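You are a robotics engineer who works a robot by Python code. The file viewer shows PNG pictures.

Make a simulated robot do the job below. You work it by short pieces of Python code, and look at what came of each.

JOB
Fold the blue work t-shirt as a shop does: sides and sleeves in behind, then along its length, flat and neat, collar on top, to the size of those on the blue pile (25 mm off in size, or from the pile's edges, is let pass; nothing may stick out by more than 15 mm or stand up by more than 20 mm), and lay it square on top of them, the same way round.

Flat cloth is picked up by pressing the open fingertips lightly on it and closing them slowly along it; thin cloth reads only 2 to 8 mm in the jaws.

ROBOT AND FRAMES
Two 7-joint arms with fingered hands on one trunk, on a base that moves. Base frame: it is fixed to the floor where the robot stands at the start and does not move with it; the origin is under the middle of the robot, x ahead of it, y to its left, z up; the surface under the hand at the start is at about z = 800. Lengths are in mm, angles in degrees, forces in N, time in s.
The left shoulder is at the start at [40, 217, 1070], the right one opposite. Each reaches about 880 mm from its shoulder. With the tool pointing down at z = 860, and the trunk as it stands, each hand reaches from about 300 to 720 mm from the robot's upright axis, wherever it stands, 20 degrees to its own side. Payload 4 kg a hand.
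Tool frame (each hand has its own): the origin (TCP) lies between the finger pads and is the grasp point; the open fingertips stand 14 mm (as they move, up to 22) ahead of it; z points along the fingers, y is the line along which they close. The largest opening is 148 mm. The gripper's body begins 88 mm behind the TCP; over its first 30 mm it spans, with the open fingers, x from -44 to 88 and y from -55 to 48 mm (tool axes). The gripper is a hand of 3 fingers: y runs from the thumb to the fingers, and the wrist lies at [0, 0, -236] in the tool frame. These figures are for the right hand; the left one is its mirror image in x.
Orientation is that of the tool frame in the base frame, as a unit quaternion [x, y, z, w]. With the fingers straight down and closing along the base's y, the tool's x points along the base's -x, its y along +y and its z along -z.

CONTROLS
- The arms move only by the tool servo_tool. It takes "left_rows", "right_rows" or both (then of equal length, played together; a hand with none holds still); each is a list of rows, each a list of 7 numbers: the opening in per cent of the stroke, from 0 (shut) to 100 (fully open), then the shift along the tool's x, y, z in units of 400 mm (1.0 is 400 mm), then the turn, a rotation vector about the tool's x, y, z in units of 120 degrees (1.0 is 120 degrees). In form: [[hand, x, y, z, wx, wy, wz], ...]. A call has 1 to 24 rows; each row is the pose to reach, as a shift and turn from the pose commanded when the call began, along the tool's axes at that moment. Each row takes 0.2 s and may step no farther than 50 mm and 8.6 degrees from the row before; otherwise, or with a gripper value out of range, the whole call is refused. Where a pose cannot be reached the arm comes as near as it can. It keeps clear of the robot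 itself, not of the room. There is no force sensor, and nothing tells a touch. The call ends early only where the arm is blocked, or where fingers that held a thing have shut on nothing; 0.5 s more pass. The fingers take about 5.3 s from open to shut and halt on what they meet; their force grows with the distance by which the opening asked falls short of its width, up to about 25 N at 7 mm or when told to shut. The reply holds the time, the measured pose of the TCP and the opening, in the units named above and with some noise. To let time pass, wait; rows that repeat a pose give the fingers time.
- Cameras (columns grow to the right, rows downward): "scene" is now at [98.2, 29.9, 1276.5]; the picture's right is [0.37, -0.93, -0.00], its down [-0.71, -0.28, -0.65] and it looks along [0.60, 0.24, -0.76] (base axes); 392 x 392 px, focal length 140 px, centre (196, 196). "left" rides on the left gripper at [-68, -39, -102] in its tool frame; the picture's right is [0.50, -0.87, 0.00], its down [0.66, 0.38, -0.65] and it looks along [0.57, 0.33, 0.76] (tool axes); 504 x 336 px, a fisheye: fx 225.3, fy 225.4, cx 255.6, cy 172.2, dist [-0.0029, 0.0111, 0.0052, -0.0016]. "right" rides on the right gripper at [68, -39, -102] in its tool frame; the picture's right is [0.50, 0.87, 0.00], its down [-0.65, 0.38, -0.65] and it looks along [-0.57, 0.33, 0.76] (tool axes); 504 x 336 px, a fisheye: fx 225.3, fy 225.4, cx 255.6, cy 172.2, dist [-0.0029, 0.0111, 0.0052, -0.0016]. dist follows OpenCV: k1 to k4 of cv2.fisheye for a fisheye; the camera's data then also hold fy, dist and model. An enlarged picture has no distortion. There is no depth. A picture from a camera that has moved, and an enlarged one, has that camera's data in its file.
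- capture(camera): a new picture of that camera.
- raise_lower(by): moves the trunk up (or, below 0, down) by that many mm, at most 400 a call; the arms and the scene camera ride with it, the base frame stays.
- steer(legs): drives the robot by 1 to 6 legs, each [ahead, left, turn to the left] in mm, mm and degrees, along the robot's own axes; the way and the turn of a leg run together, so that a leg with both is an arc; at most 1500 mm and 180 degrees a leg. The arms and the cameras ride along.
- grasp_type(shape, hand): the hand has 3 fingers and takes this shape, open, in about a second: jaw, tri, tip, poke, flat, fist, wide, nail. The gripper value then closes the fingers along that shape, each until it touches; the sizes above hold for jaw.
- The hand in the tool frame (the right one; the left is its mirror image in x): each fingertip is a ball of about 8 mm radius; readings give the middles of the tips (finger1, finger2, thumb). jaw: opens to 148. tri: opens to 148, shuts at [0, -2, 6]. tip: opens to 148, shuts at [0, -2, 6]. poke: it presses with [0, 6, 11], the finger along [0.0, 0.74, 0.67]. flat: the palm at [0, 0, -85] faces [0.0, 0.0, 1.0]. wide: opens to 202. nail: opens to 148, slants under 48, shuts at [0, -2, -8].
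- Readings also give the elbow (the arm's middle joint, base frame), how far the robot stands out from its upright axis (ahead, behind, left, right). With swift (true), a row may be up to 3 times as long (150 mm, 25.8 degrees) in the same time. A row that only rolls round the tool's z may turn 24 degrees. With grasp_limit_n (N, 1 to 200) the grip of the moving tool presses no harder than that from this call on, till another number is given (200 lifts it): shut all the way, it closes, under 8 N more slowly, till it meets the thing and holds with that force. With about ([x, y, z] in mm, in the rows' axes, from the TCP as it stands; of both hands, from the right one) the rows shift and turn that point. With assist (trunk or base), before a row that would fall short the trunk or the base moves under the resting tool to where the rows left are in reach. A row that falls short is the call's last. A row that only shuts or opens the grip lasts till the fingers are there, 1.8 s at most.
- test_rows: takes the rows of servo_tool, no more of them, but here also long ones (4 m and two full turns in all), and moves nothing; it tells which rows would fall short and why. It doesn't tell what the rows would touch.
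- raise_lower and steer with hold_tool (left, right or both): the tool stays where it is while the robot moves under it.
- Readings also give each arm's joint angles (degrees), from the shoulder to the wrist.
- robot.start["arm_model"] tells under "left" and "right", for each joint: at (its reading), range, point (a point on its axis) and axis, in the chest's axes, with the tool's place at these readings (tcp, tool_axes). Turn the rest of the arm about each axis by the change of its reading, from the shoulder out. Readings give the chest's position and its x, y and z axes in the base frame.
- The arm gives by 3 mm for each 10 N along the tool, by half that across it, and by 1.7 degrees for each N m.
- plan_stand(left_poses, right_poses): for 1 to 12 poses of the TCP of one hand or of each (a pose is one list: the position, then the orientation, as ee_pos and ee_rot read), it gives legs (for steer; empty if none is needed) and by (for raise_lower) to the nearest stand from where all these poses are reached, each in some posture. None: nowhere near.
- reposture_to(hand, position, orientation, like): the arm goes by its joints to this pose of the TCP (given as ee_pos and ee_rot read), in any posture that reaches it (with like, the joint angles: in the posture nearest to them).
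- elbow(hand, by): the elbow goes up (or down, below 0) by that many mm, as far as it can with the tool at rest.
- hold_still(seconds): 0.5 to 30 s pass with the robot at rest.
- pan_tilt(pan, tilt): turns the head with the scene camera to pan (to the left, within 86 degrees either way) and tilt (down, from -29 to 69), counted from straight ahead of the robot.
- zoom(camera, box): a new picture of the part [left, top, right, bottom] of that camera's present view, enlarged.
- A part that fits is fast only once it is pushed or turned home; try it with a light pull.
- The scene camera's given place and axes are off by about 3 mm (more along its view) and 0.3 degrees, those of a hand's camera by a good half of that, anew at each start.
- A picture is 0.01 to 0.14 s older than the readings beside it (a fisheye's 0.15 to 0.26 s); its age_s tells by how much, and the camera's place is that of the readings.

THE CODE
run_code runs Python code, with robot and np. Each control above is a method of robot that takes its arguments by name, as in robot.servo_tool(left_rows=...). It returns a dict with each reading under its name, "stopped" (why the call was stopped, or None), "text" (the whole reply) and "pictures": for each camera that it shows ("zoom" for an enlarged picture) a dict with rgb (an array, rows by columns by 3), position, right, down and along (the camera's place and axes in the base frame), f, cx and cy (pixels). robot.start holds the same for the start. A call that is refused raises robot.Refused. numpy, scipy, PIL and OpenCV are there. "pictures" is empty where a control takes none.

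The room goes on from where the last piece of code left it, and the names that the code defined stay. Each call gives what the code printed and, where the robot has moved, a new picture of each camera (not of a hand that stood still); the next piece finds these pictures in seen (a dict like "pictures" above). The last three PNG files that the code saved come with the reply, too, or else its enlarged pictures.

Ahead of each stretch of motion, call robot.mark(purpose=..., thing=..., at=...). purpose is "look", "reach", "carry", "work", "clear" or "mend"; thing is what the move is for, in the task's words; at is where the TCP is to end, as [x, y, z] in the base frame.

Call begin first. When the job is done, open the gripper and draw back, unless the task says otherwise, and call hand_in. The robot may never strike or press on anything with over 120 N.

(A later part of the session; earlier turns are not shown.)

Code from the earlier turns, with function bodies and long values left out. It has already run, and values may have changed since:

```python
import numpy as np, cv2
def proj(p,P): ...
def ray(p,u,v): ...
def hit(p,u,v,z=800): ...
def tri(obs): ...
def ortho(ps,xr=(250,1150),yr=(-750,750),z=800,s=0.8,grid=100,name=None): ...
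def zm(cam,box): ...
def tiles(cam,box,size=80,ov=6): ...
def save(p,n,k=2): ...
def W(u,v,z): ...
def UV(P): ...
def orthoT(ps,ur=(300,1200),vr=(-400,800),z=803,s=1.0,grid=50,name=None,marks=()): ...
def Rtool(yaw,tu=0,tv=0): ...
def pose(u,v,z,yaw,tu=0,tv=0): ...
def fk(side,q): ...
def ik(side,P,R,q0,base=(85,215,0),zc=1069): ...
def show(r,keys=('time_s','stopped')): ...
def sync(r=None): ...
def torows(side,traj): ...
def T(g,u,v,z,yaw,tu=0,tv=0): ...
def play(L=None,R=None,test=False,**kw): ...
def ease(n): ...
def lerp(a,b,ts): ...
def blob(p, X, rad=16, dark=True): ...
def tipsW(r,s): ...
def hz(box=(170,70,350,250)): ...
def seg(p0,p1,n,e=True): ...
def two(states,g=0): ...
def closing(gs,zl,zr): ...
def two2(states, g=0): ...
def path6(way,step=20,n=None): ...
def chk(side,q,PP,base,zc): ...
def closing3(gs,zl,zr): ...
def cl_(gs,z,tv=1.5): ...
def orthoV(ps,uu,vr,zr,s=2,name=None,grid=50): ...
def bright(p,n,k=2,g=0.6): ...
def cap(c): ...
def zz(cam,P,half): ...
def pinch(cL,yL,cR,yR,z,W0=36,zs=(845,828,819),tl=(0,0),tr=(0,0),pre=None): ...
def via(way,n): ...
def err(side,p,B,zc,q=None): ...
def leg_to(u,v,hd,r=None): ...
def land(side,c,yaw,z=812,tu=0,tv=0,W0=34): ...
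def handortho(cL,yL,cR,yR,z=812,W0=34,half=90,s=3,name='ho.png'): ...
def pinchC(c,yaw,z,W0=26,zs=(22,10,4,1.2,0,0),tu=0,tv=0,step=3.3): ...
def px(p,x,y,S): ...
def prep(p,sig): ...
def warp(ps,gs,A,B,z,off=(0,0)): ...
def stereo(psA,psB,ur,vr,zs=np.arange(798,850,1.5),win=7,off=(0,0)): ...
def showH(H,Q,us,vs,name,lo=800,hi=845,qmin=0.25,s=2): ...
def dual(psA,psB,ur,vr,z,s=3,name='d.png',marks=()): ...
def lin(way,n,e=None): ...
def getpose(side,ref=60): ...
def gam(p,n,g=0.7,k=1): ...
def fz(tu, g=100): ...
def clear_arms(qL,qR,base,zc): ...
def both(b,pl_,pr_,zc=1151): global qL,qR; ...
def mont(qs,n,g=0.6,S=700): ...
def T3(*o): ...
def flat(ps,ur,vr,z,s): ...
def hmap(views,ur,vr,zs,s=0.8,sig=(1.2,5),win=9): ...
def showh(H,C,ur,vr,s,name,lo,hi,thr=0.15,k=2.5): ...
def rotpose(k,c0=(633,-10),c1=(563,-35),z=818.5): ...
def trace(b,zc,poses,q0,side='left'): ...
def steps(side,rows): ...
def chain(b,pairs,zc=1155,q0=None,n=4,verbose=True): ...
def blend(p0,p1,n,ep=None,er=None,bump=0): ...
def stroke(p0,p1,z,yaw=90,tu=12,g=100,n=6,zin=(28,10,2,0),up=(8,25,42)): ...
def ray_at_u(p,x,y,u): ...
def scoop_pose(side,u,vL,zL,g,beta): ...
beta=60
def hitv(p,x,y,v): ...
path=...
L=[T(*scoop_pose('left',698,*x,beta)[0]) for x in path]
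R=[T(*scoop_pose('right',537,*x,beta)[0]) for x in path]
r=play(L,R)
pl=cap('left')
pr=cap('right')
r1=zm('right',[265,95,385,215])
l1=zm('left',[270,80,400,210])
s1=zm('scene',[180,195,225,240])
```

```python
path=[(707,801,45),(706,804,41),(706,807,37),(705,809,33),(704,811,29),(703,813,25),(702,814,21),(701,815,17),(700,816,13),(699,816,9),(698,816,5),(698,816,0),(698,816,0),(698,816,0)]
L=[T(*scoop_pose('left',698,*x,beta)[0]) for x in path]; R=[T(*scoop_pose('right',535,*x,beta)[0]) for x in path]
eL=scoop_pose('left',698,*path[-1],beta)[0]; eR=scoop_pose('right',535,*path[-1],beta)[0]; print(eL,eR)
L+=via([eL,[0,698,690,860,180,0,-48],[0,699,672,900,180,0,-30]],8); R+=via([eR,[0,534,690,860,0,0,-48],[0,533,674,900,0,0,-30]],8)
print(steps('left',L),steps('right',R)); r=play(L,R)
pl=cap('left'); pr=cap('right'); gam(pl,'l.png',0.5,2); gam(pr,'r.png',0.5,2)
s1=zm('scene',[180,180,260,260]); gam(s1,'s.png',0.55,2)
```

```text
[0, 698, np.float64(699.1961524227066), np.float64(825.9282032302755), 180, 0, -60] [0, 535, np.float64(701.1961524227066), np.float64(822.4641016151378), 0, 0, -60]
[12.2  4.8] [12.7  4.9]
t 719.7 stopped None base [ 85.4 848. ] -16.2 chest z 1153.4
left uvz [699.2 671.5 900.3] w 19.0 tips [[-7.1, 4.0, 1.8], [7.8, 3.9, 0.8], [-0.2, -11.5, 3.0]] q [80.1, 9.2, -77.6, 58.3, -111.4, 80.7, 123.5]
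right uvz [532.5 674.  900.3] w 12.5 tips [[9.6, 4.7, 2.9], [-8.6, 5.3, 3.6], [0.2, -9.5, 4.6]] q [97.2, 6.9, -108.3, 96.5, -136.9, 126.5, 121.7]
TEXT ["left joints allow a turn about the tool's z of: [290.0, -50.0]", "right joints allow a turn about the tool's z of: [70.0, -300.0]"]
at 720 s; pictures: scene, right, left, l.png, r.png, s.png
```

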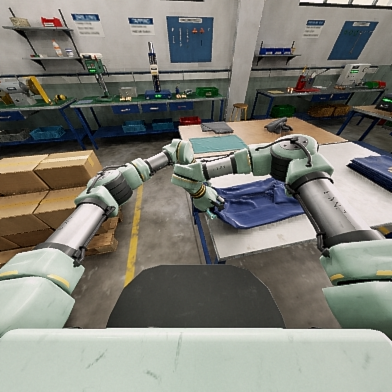

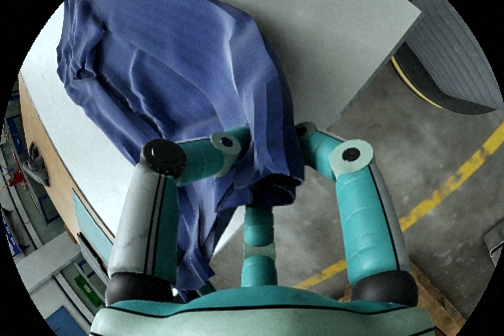

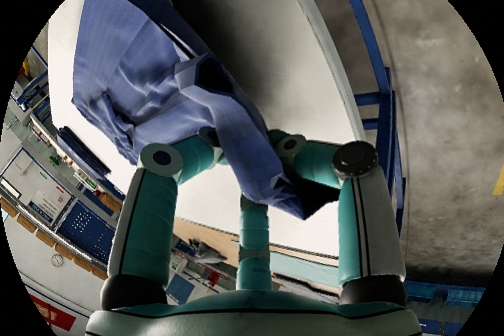

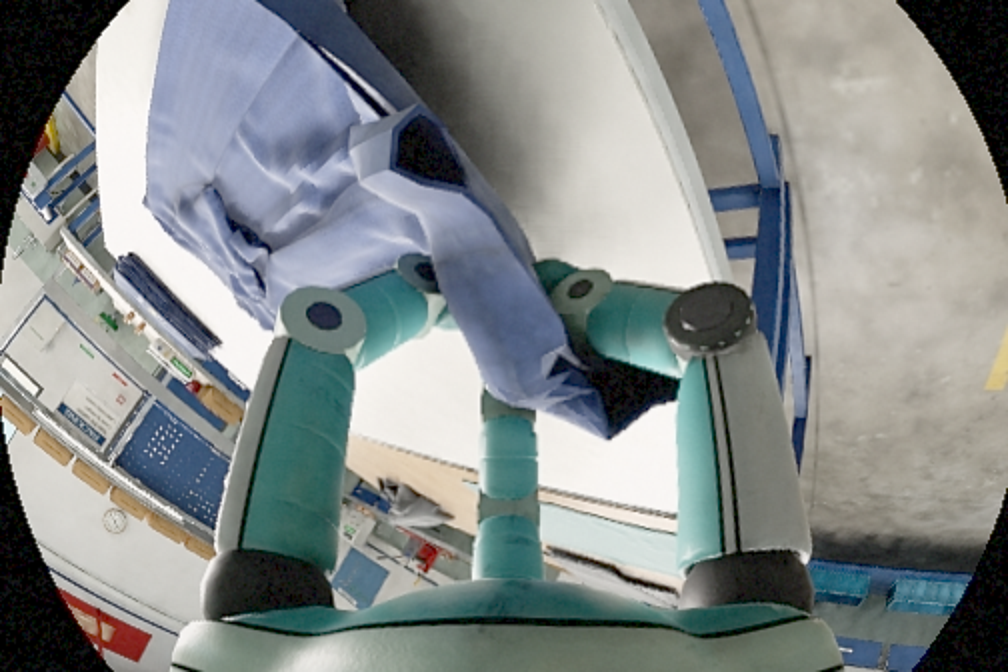

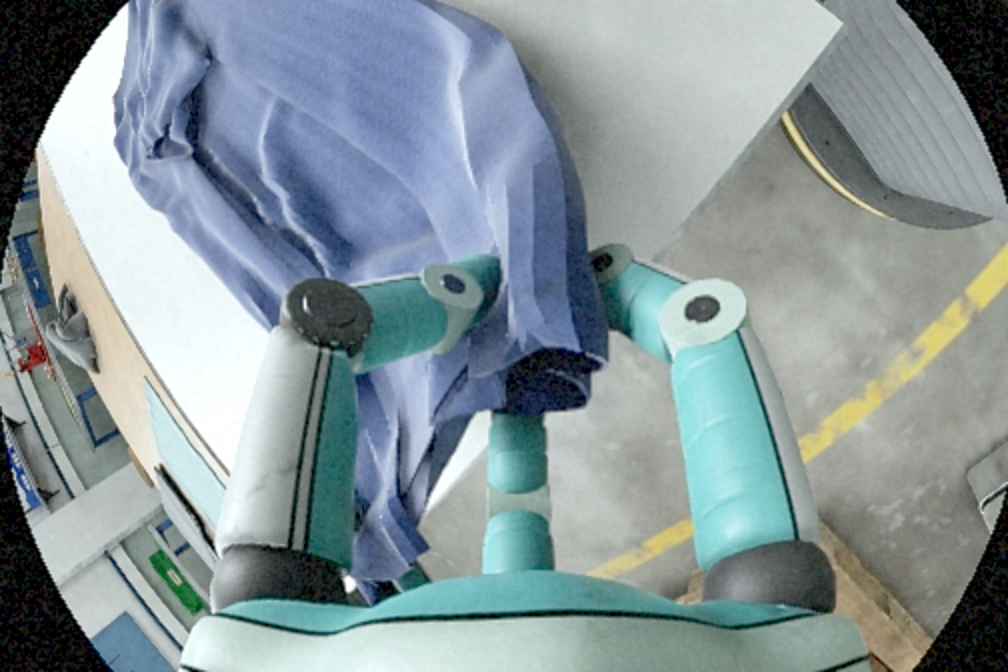

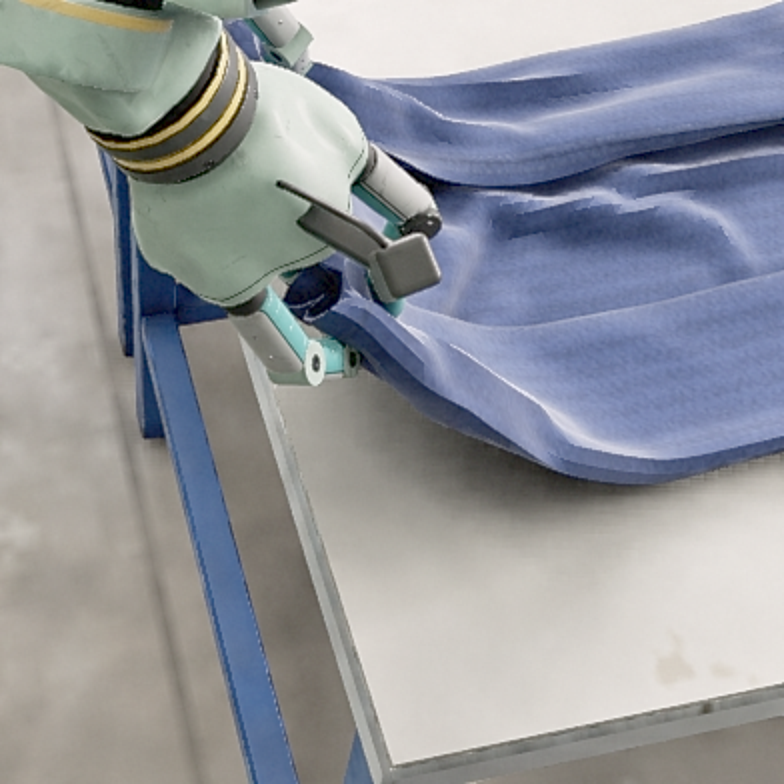

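```python
ps=tiles('scene',(205,170,320,240),size=40)
orthoT(ps,(420,880),(-10,720),z=808,s=1.7,name='o.png')
```

```text
at 720 s; pictures: o.png
```

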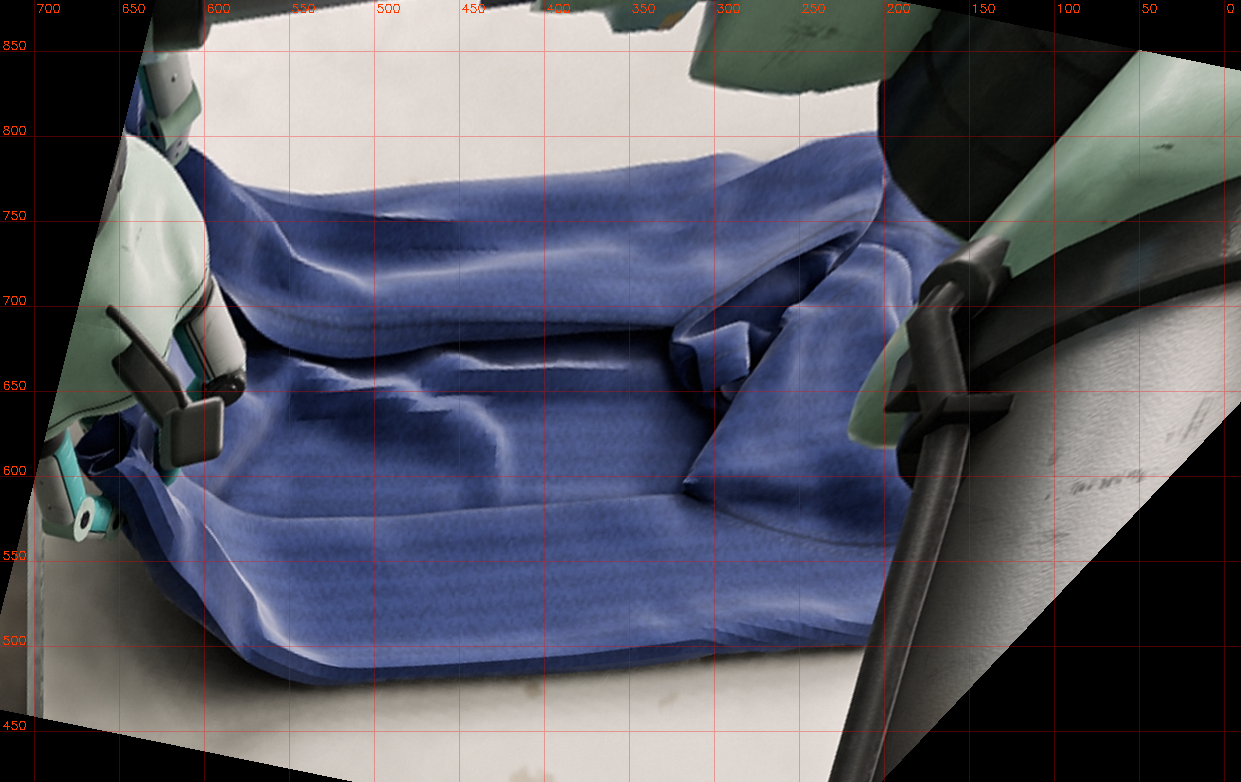

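```python
robot.mark(purpose='work',thing='blue t-shirt: fold the hem up to the collar',at=[float(x) for x in W(741,96,835)])
L=blend([0,699,672,900,180,0,-30],[0,704,658,925,177,9,-4],7); R=blend([0,533,674,900,0,0,-30],[0,528,646,925,-3,4,-4],7)
play(L,R,test=True)
```

```text
every row is in reach
left fingertips at the last pose, as now bent (base frame): [[748.0, 595.0, 923.0], [762.0, 593.0, 925.0], [758.0, 610.0, 921.0]]
right fingertips at the last pose, as now bent (base frame): [[570.0, 607.0, 921.0], [587.0, 605.0, 921.0], [577.0, 591.0, 922.0]]
at 720 s; pictures: scene
```

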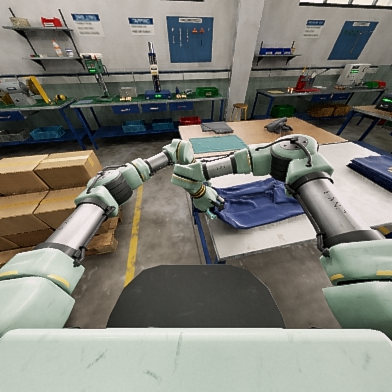

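```python
L=blend([0,699,672,900,180,0,-30],[0,704,658,925,184,9,-4],7); R=blend([0,533,674,900,0,0,-30],[0,528,646,925,4,4,-4],7)
r=play(L,R)
r=robot.steer(legs=[leg_to(85,615,-11.7)],hold_tool='both'); show(r); sync()
ps=tiles('scene',(140,170,300,255),size=50)
orthoT(ps,(420,880),(-10,720),z=808,s=1.7,name='o.png')
```

```text
t 721.7 stopped None base [ 85.4 848. ] -16.2 chest z 1153.4
left uvz [704.1 655.9 925.4] w 19.0 tips [[-7.1, 4.0, 1.8], [7.8, 3.9, 0.8], [-0.2, -11.5, 3.0]] q [92.2, -9.0, -94.4, 39.6, -120.4, 96.7, 125.7]
right uvz [527.6 644.4 925. ] w 12.5 tips [[8.2, 4.3, 3.3], [-8.6, 5.3, 3.6], [0.2, -9.5, 4.6]] q [91.7, 29.3, -90.7, 109.4, -130.7, 111.8, 117.9]
TEXT ["left joints allow a turn about the tool's z of: [300.0, -50.0]", "right joints allow a turn about the tool's z of: [80.0, -300.0]"]
t 727.0 stopped None base [ 82.1 615.5] -16.5 chest z 1153.4
left uvz [702.  653.9 924.9] w 19.0 tips [[-7.1, 4.0, 1.8], [7.8, 3.9, 0.8], [-0.2, -11.5, 3.0]] q [93.7, 31.0, -94.9, 85.3, -122.4, 95.8, 132.0]
right uvz [526. 642. 925.] w 12.5 tips [[8.2, 4.3, 3.3], [-8.6, 5.3, 3.6], [0.2, -9.5, 4.6]] q [90.8, -5.6, -89.4, 89.8, -132.4, 115.2, 131.3]
at 727 s; pictures: scene, right, left, o.png
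```

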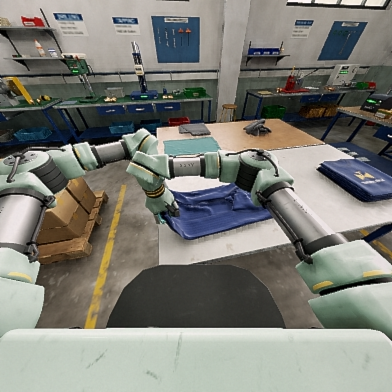

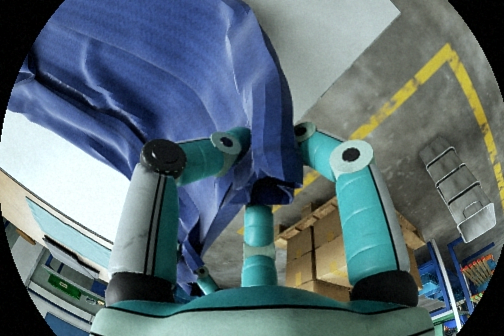

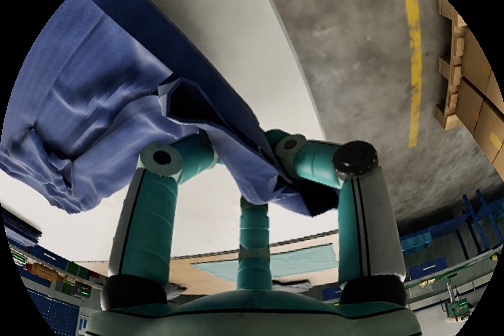

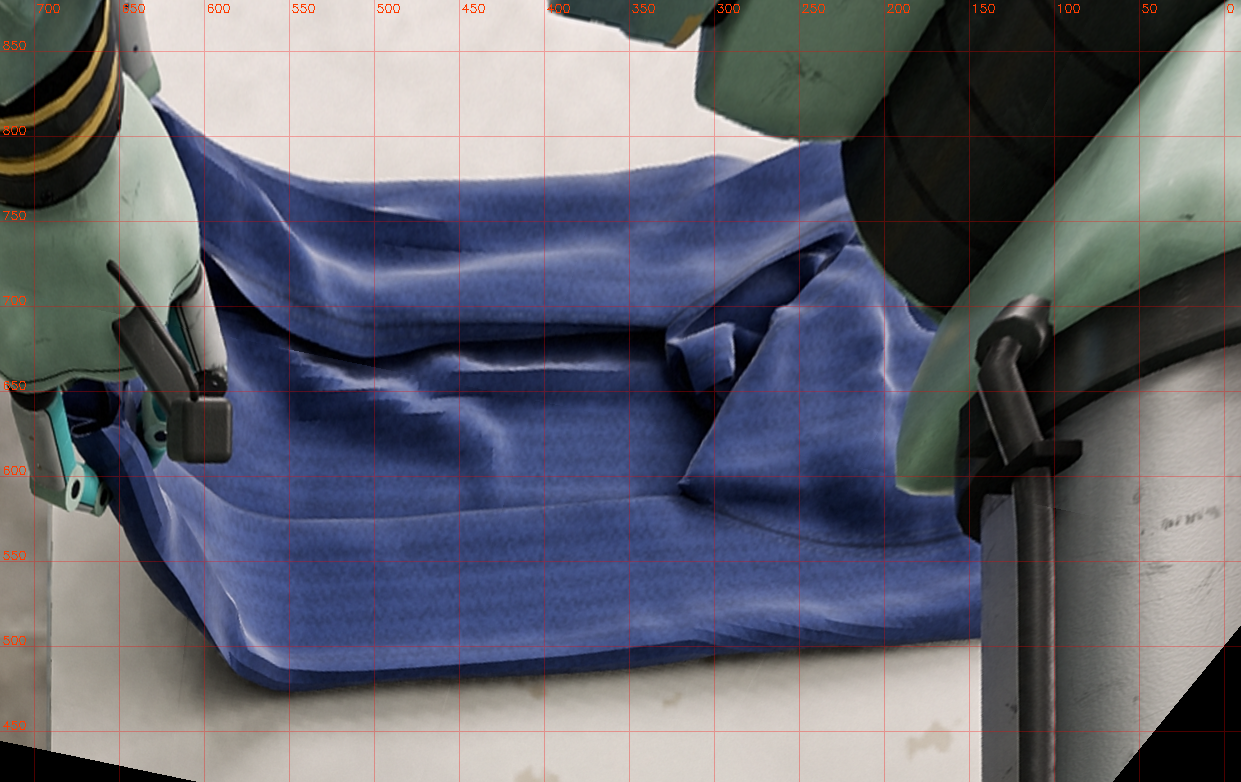

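```python
L=blend([0,702,654,925,184,9,-4],[0,712,637,925,184,10,15],5); R=blend([0,526,642,925,4,4,-4],[0,536,623,925,4,5,15],5)
r=play(L,R)
r=robot.steer(legs=[leg_to(88,330,-11.7)]); show(r); sync()
s1=zm('scene',[120,160,280,290]); gam(s1,'s.png',0.6,2)
pl=cap('left'); pr=cap('right'); gam(pl,'l.png',0.5,2); gam(pr,'r.png',0.5,2)
```

```text
t 728.9 stopped None base [ 82.1 615.6] -16.5 chest z 1153.4
left uvz [711.7 636.5 925.2] w 19.0 tips [[-7.1, 4.0, 1.8], [7.8, 3.9, 0.8], [-0.2, -11.5, 3.0]] q [99.0, 15.6, -107.3, 72.5, -126.6, 107.3, 126.6]
right uvz [536.6 622.4 925.3] w 12.5 tips [[8.2, 4.3, 3.3], [-8.6, 5.3, 3.6], [0.2, -9.5, 4.6]] q [80.9, 7.8, -78.3, 99.8, -132.1, 103.8, 132.9]
TEXT ["left joints allow a turn about the tool's z of: [300.0, -60.0]", "right joints allow a turn about the tool's z of: [60.0, -310.0]"]
t 731.5 stopped None base [ 86.7 313.1] -15.8 chest z 1153.4
left uvz [715.5 339.2 924.9] w 19.0 tips [[-7.1, 4.0, 1.8], [7.8, 3.9, 0.8], [-0.2, -11.5, 3.0]] q [98.9, 15.6, -107.2, 72.6, -126.6, 107.2, 126.6]
right uvz [540.6 324.3 925. ] w 12.5 tips [[8.2, 4.3, 3.3], [-8.6, 5.3, 3.6], [0.2, -9.5, 4.6]] q [80.9, 7.8, -78.4, 99.7, -132.1, 103.9, 132.9]
at 732 s; pictures: scene, right, left, s.png, l.png, r.png
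```

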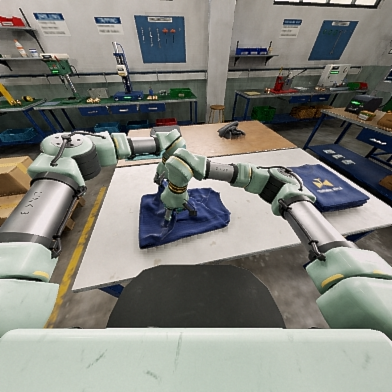

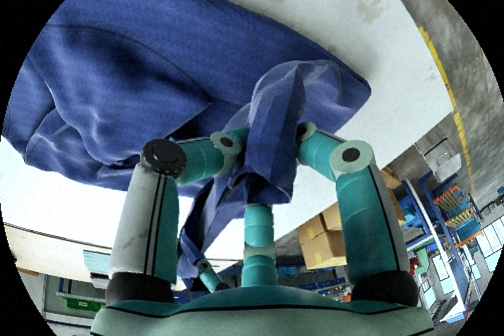

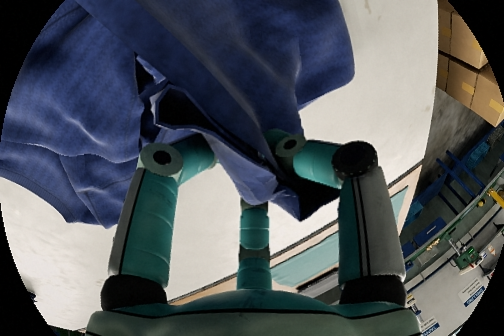

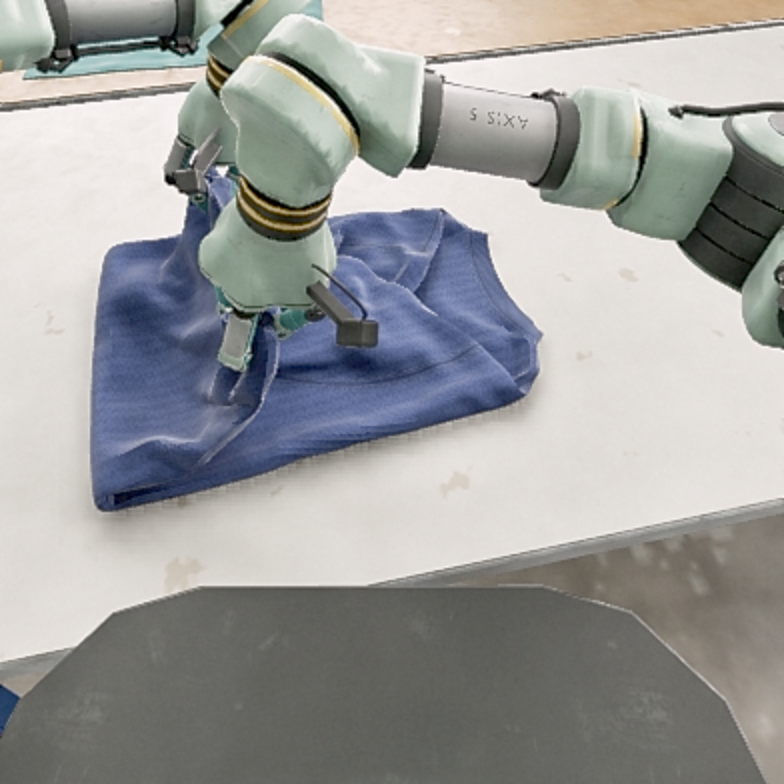

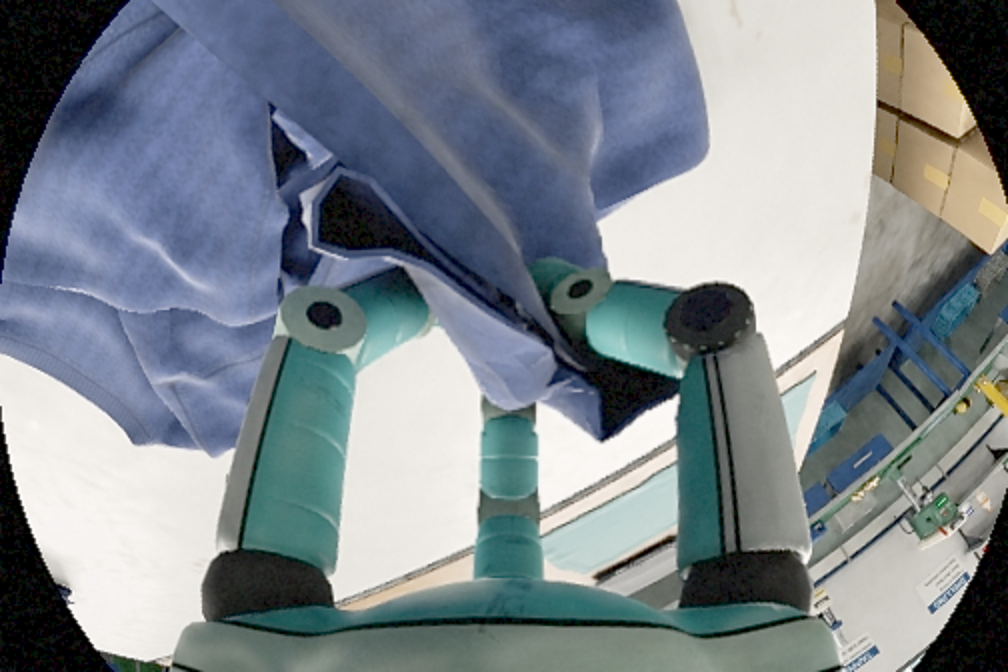

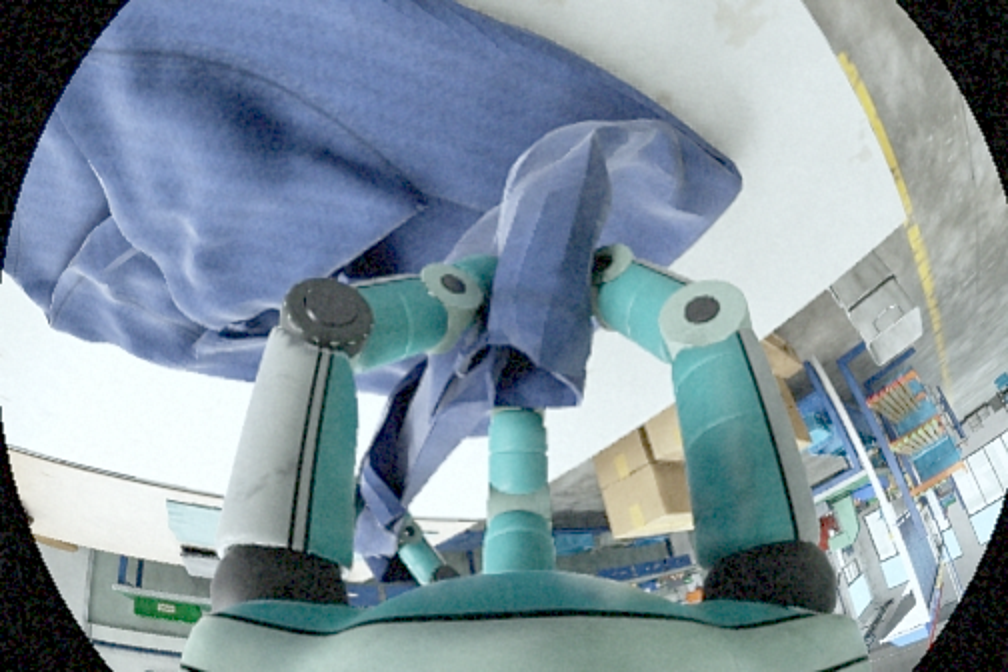

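```python
ps=tiles('scene',(130,180,245,260),size=40)
orthoT(ps,(420,860),(-10,560),z=812,s=2,name='o.png')
```

```text
at 732 s; pictures: o.png
```

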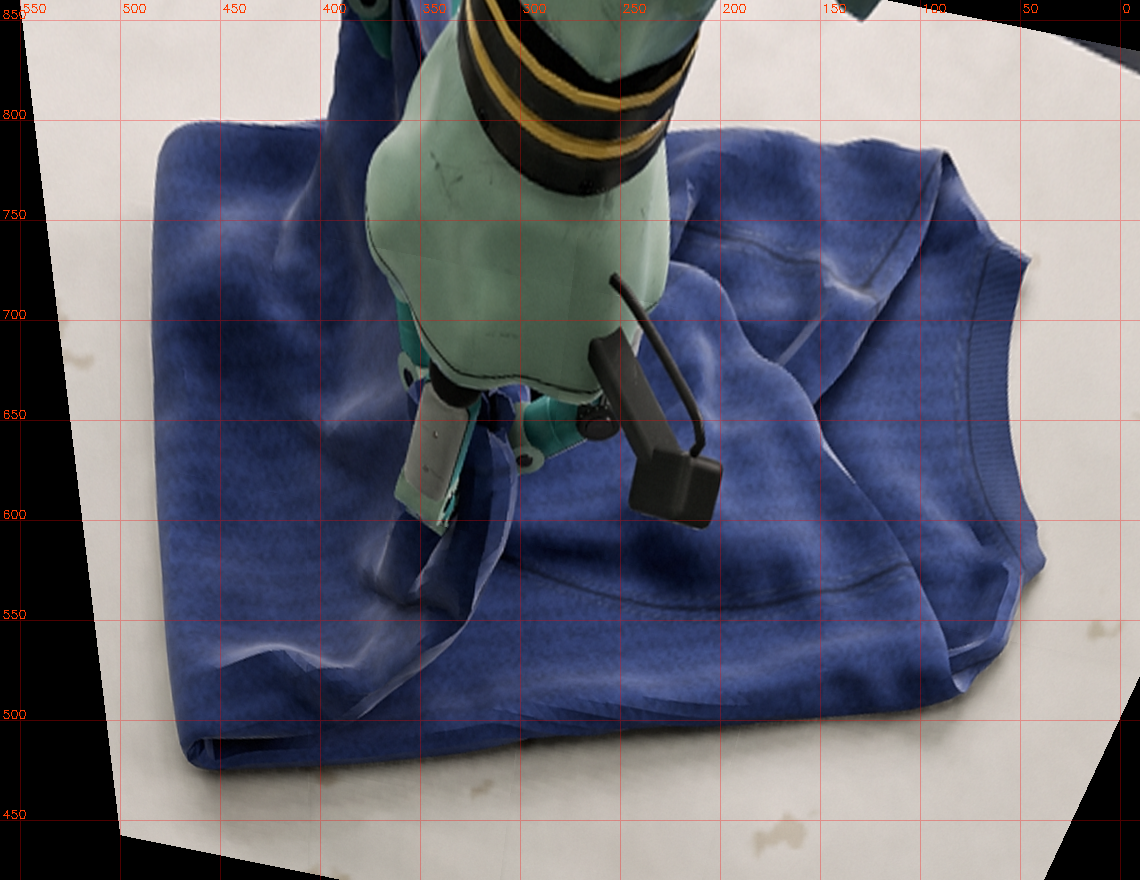

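```python
r=robot.steer(legs=[leg_to(92,140,-11.3)]); show(r); sync()
ps=tiles('scene',(105,170,220,260),size=40)
orthoT(ps,(420,860),(-10,560),z=812,s=2,name='o.png')
```

```text
t 734.4 stopped None base [ 91.2 145.2] -16.1 chest z 1153.4
left uvz [721.2 171.3 924.8] w 19.0 tips [[-7.1, 4.0, 1.8], [7.8, 3.9, 0.8], [-0.2, -11.5, 3.0]] q [98.9, 15.7, -107.2, 72.7, -126.7, 107.2, 126.7]
right uvz [547.  156.1 924.8] w 12.5 tips [[8.2, 4.3, 3.3], [-8.6, 5.3, 3.6], [0.2, -9.5, 4.6]] q [80.9, 7.8, -78.4, 99.7, -132.1, 103.9, 132.9]
at 735 s; pictures: scene, right, left, o.png
```

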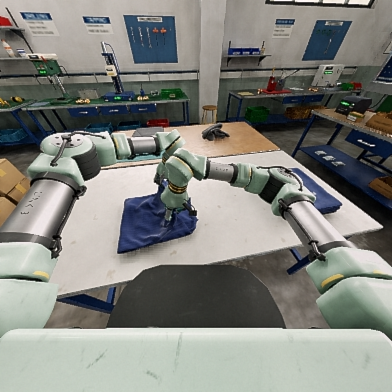

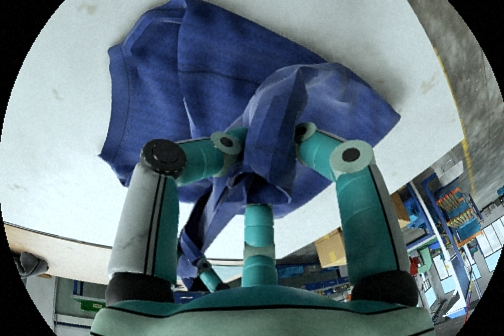

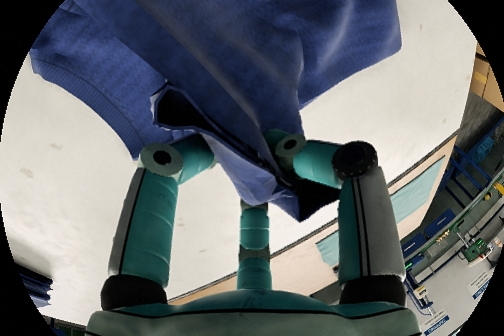

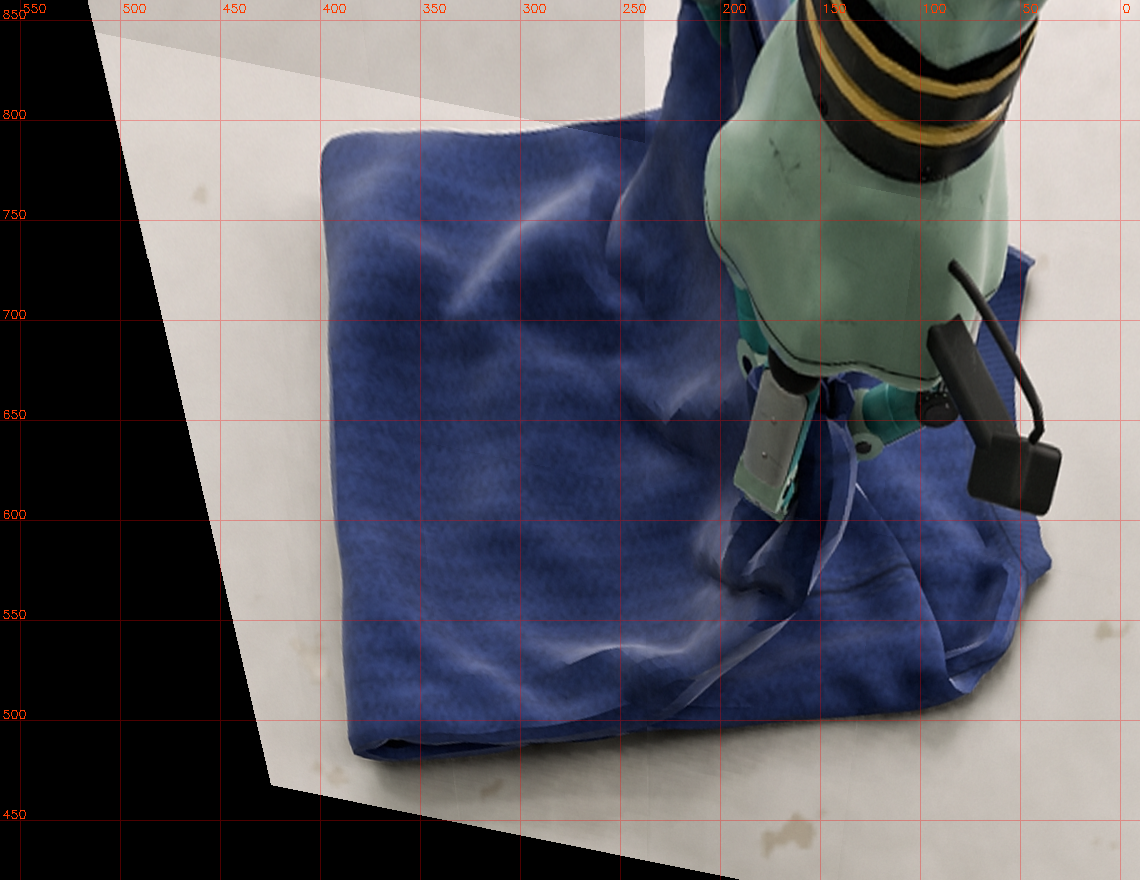

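```python
L=via([[0,721,171,925,184,10,15],[0,725,148,890,184,11,22],[0,730,120,856,184,12,29],[0,733,101,837,184,12,32]],9)
R=via([[0,547,156,925,4,5,15],[0,550,133,890,4,4,22],[0,553,105,856,4,3,29],[0,555,86,837,4,2,32]],9)
play(L,R,test=True)
```

```text
every row is in reach
left fingertips at the last pose, as now bent (base frame): [[733.0, 39.0, 832.0], [746.0, 37.0, 835.0], [740.0, 52.0, 841.0]]
right fingertips at the last pose, as now bent (base frame): [[552.0, 46.0, 837.0], [569.0, 46.0, 837.0], [561.0, 34.0, 828.0]]
at 735 s; pictures: scene
```

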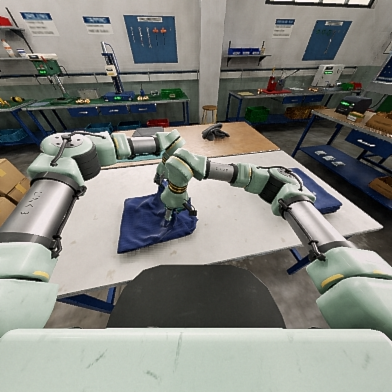

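```python
r=play(L,R)
ps=tiles('scene',(105,170,220,260),size=40)
orthoT(ps,(420,860),(-10,560),z=822,s=2,name='o.png')
pl=cap('left'); pr=cap('right'); gam(pl,'l.png',0.5,2); gam(pr,'r.png',0.5,2)
```

```text
t 737.2 stopped None base [ 91.2 145.3] -16.1 chest z 1153.4
left uvz [733.8  97.2 836.2] w 19.0 tips [[-7.4, 2.9, 1.1], [7.8, 3.9, 0.8], [-0.2, -11.5, 3.0]] q [84.4, -15.2, -120.9, 25.2, -130.1, 109.8, 109.1]
right uvz [555.6  84.  837.2] w 12.5 tips [[8.2, 4.3, 3.3], [-8.6, 5.3, 3.6], [0.2, -9.5, 4.6]] q [62.0, 23.6, -70.1, 98.7, -124.1, 86.2, 117.6]
TEXT ["left joints allow a turn about the tool's z of: [280.0, -60.0]", "right joints allow a turn about the tool's z of: [80.0, -300.0]"]
at 740 s; pictures: scene, right, left, o.png, l.png, r.png
```

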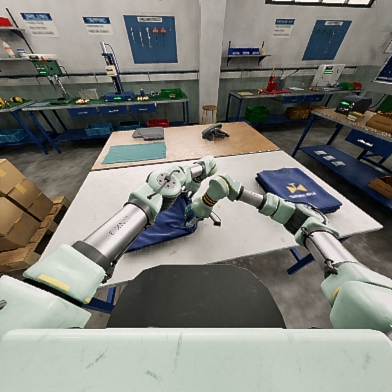

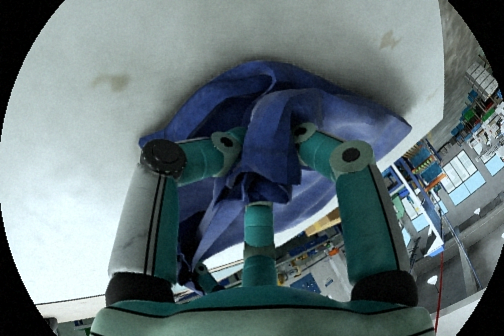

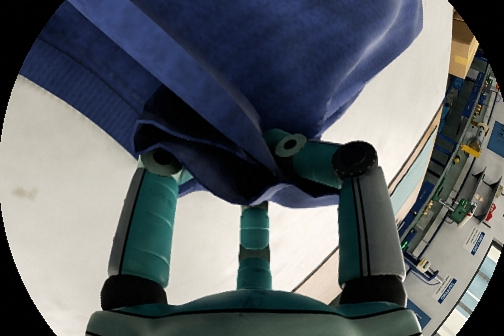

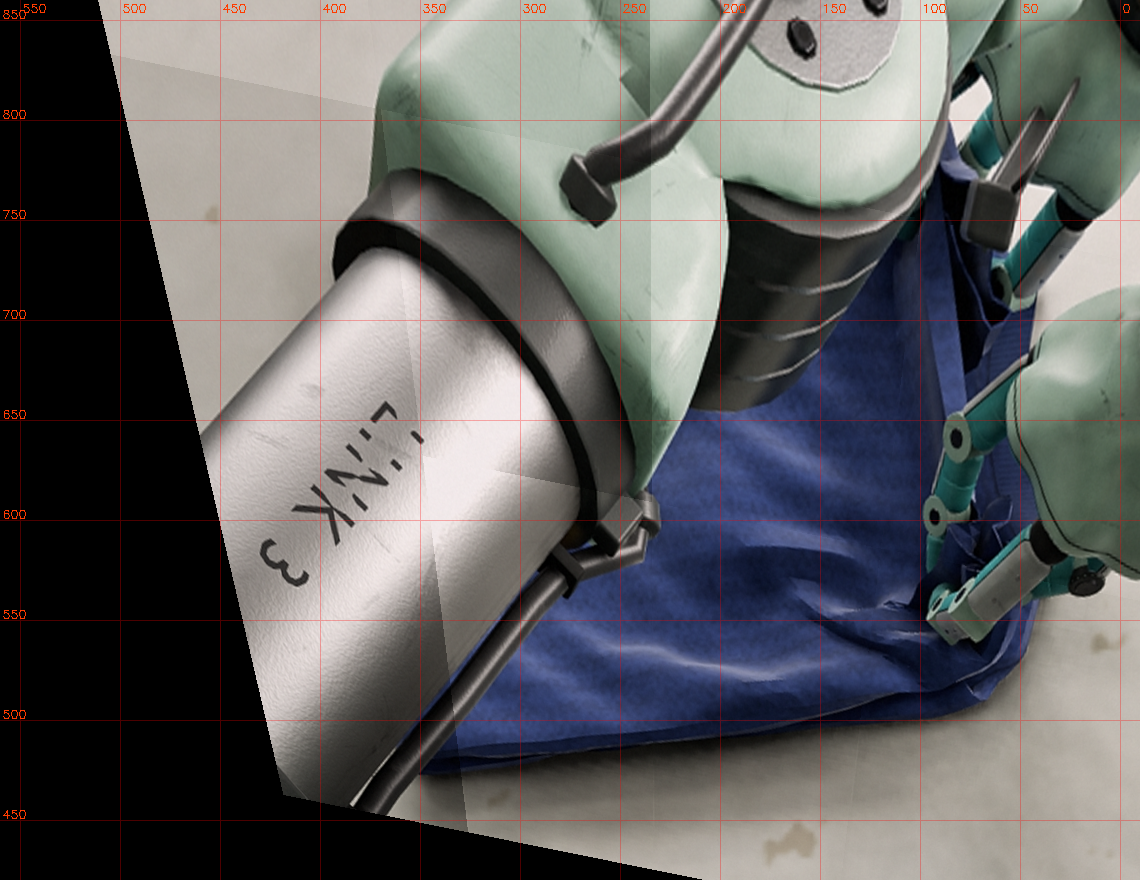

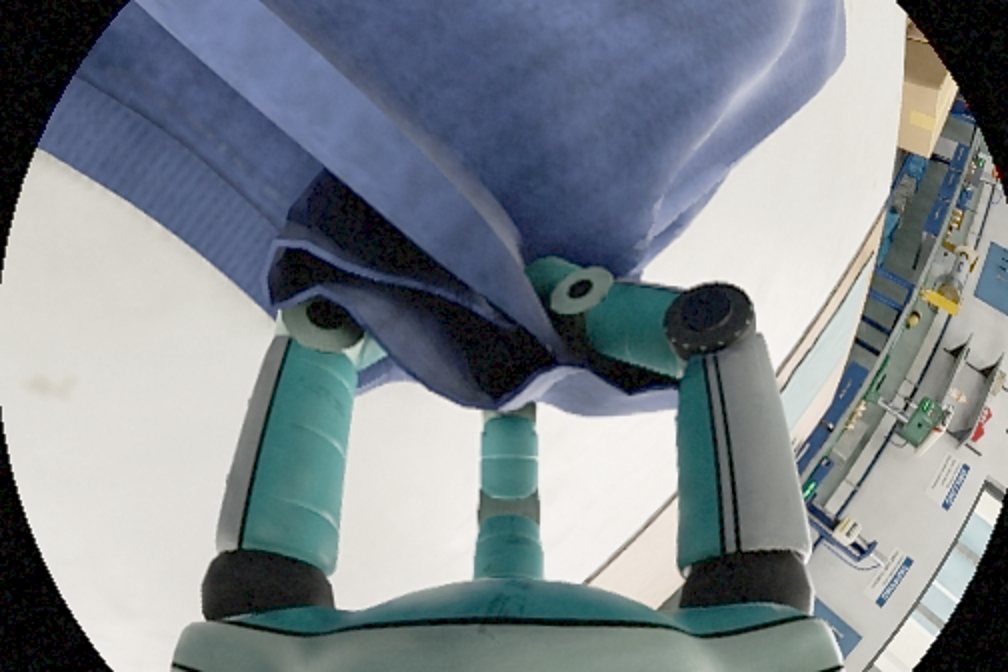

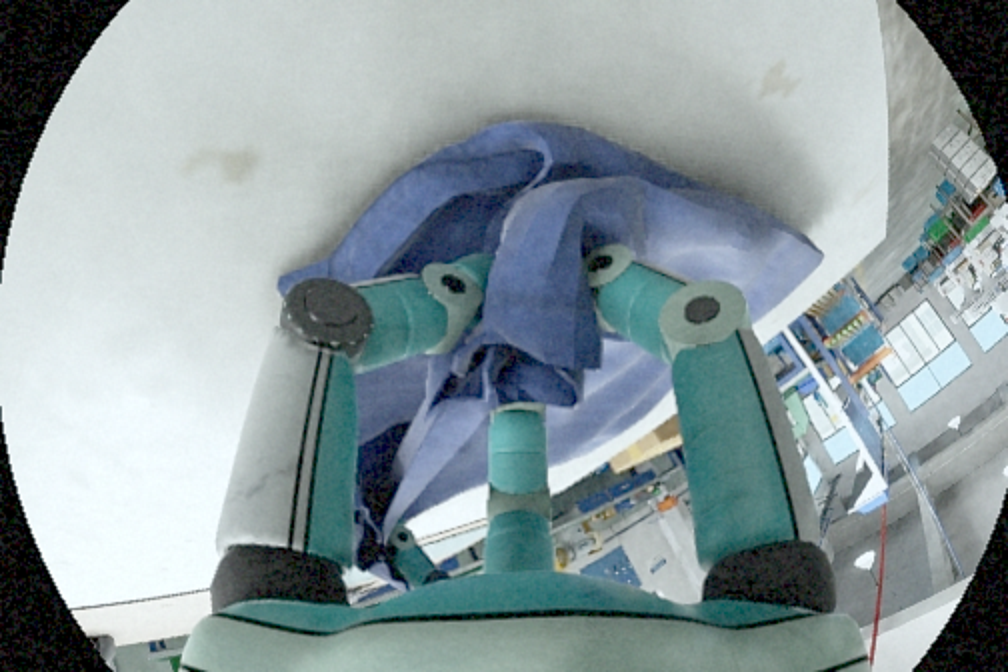

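```python
robot.mark(purpose='clear',thing='blue t-shirt: hem',at=[float(x) for x in W(715,35,900)])
L=[];R=[]
for g in (4,8,12,16,20,24):
    L.append(T(g,733,101-0.2*g,837+0.17*g,184,12,32)); R.append(T(g,555,86-0.1*g,837+0.38*g,4,2,32))
L+=via([[24,733,96,841,184,12,32],[24,732,70,844,184,13,27],[24,728,42,852,184,14,19],[28,715,30,880,184,12,10],[32,700,50,915,184,8,2]],12)
R+=via([[24,555,83.6,846,4,2,32],[24,555,58,849,4,2,29],[24,553,28,857,4,2,23],[28,548,0,885,6,2,14],[32,535,-30,915,10,0,5]],12)
print(steps('left',L),steps('right',R)); play(L,R,test=True)
```

```text
[15.2  4. ] [15.2  3.5]
every row is in reach
left fingertips at the last pose, as now bent (base frame): [[695.0, -11.0, 913.0], [709.0, -12.0, 915.0], [703.0, 4.0, 912.0]]
right fingertips at the last pose, as now bent (base frame): [[522.0, -69.0, 912.0], [538.0, -68.0, 912.0], [532.0, -83.0, 910.0]]
at 740 s; pictures: scene
```

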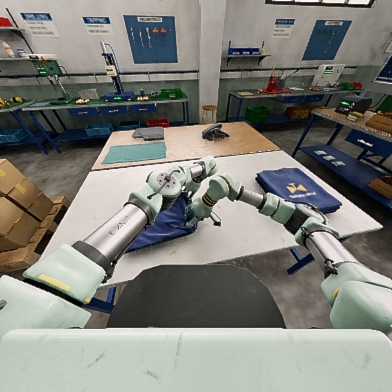

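```python
r=play(L[:14],R[:14]); Lrest,Rrest=L[14:],R[14:]
pl=cap('left'); pr=cap('right'); gam(pl,'l.png',0.5,2); gam(pr,'r.png',0.5,2)
s1=zm('scene',[150,175,230,255]); gam(s1,'s.png',0.55,2)
```

```text
t 747.0 stopped None base [ 91.2 145.2] -16.1 chest z 1153.4
left uvz [713.9  30.3 882.9] w 42.1 tips [[-25.0, 14.1, 6.6], [25.3, 14.8, 6.4], [0.4, -29.3, 5.8]] q [92.1, -2.7, -104.9, 52.8, -124.5, 99.8, 130.3]
right uvz [547.1  -1.  886.5] w 40.6 tips [[24.4, 14.0, 6.3], [-25.2, 13.8, 6.0], [-0.1, -28.9, 5.8]] q [77.5, 28.6, -78.9, 104.5, -127.2, 101.9, 115.0]
TEXT ["left joints allow a turn about the tool's z of: [300.0, -60.0]", "right joints allow a turn about the tool's z of: [80.0, -290.0]"]
at 747 s; pictures: scene, right, left, l.png, r.png, s.png
```

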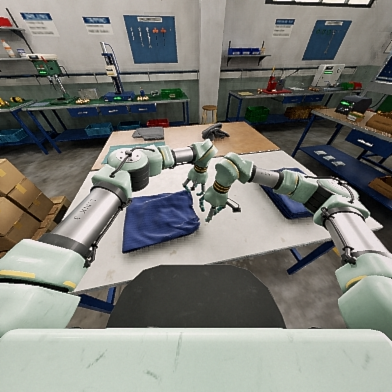

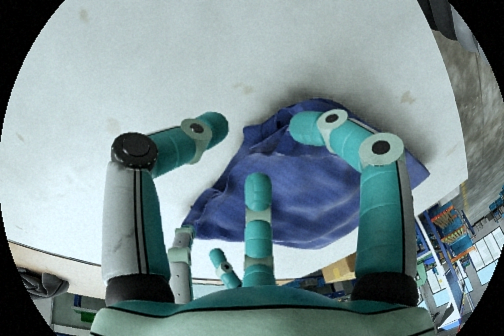

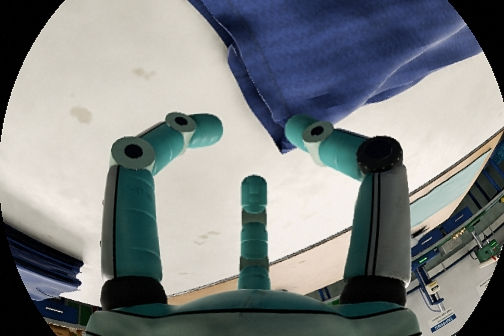

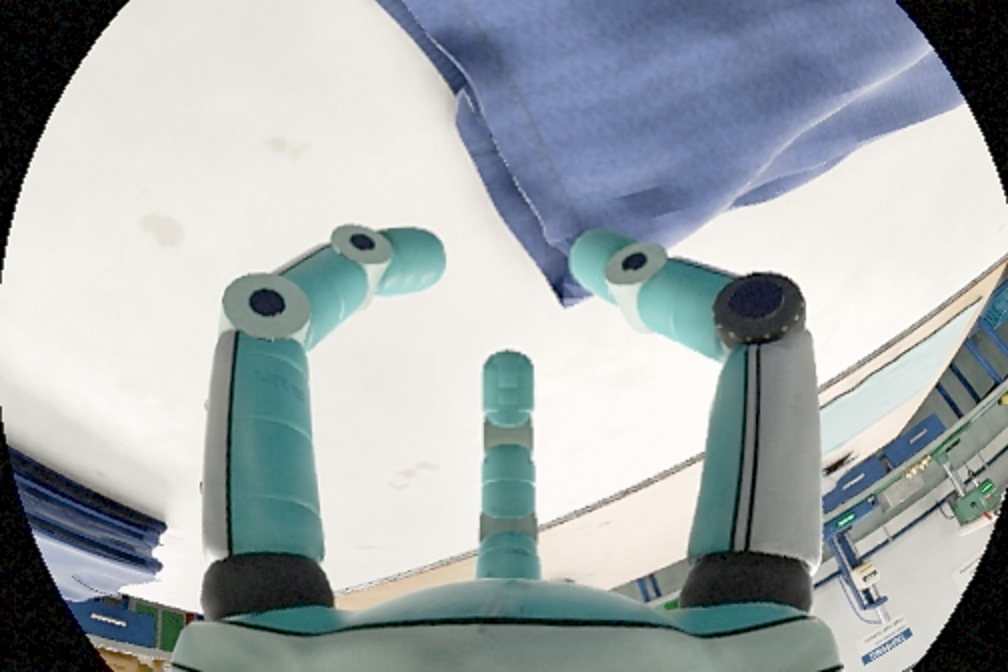

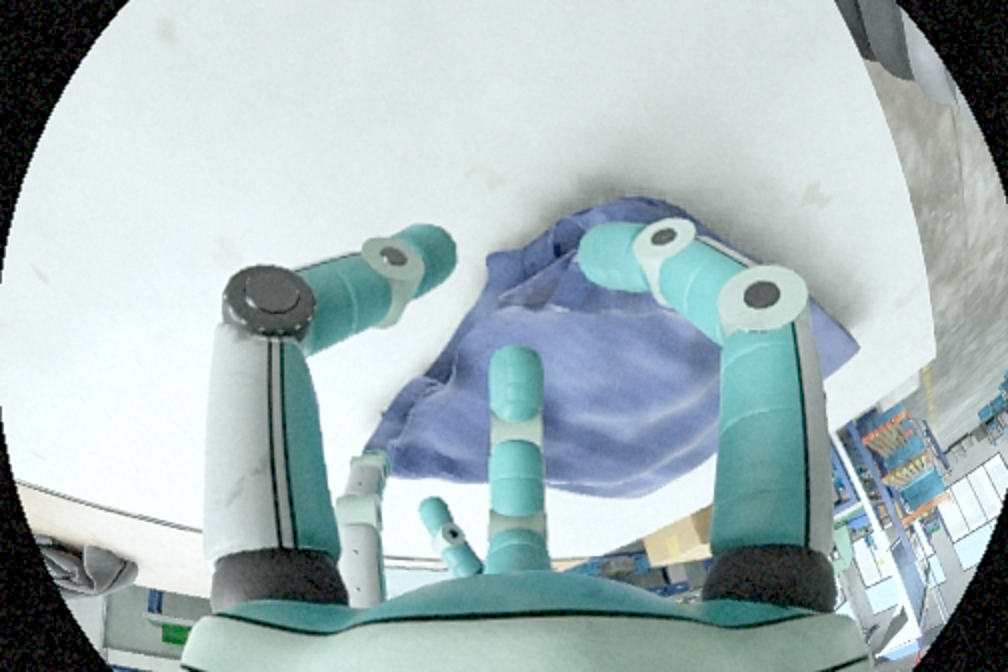

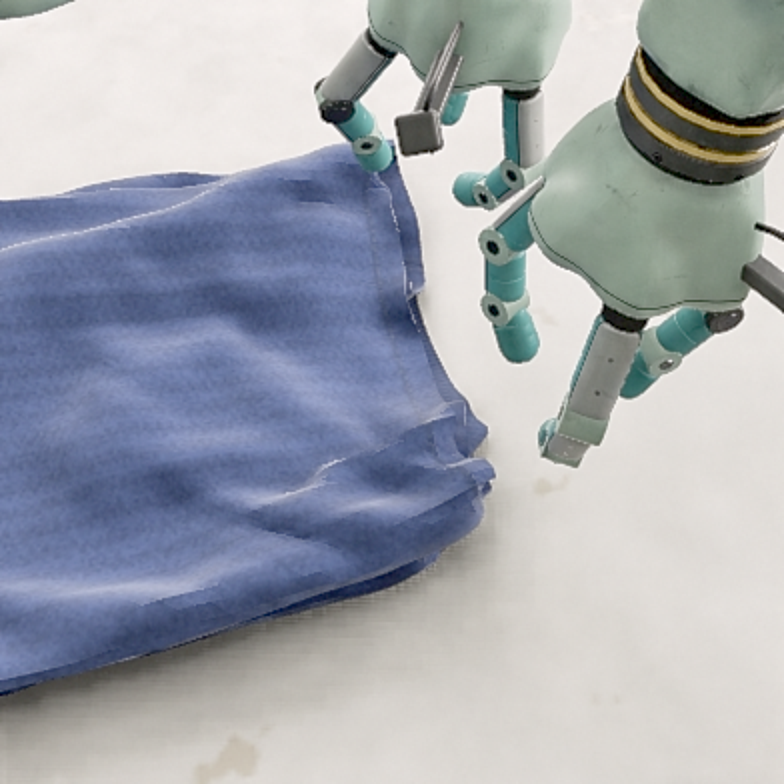

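```python
ps=tiles('scene',(110,175,215,260),size=36)
orthoT(ps,(420,860),(-10,460),z=825,s=2.2,name='o.png')
PL=tiles('left',(180,0,480,170),size=90)
orthoT(PL,(600,840),(0,300),z=822,s=3,grid=20,name='a.png')
```

```text
at 747 s; pictures: o.png, a.png
```

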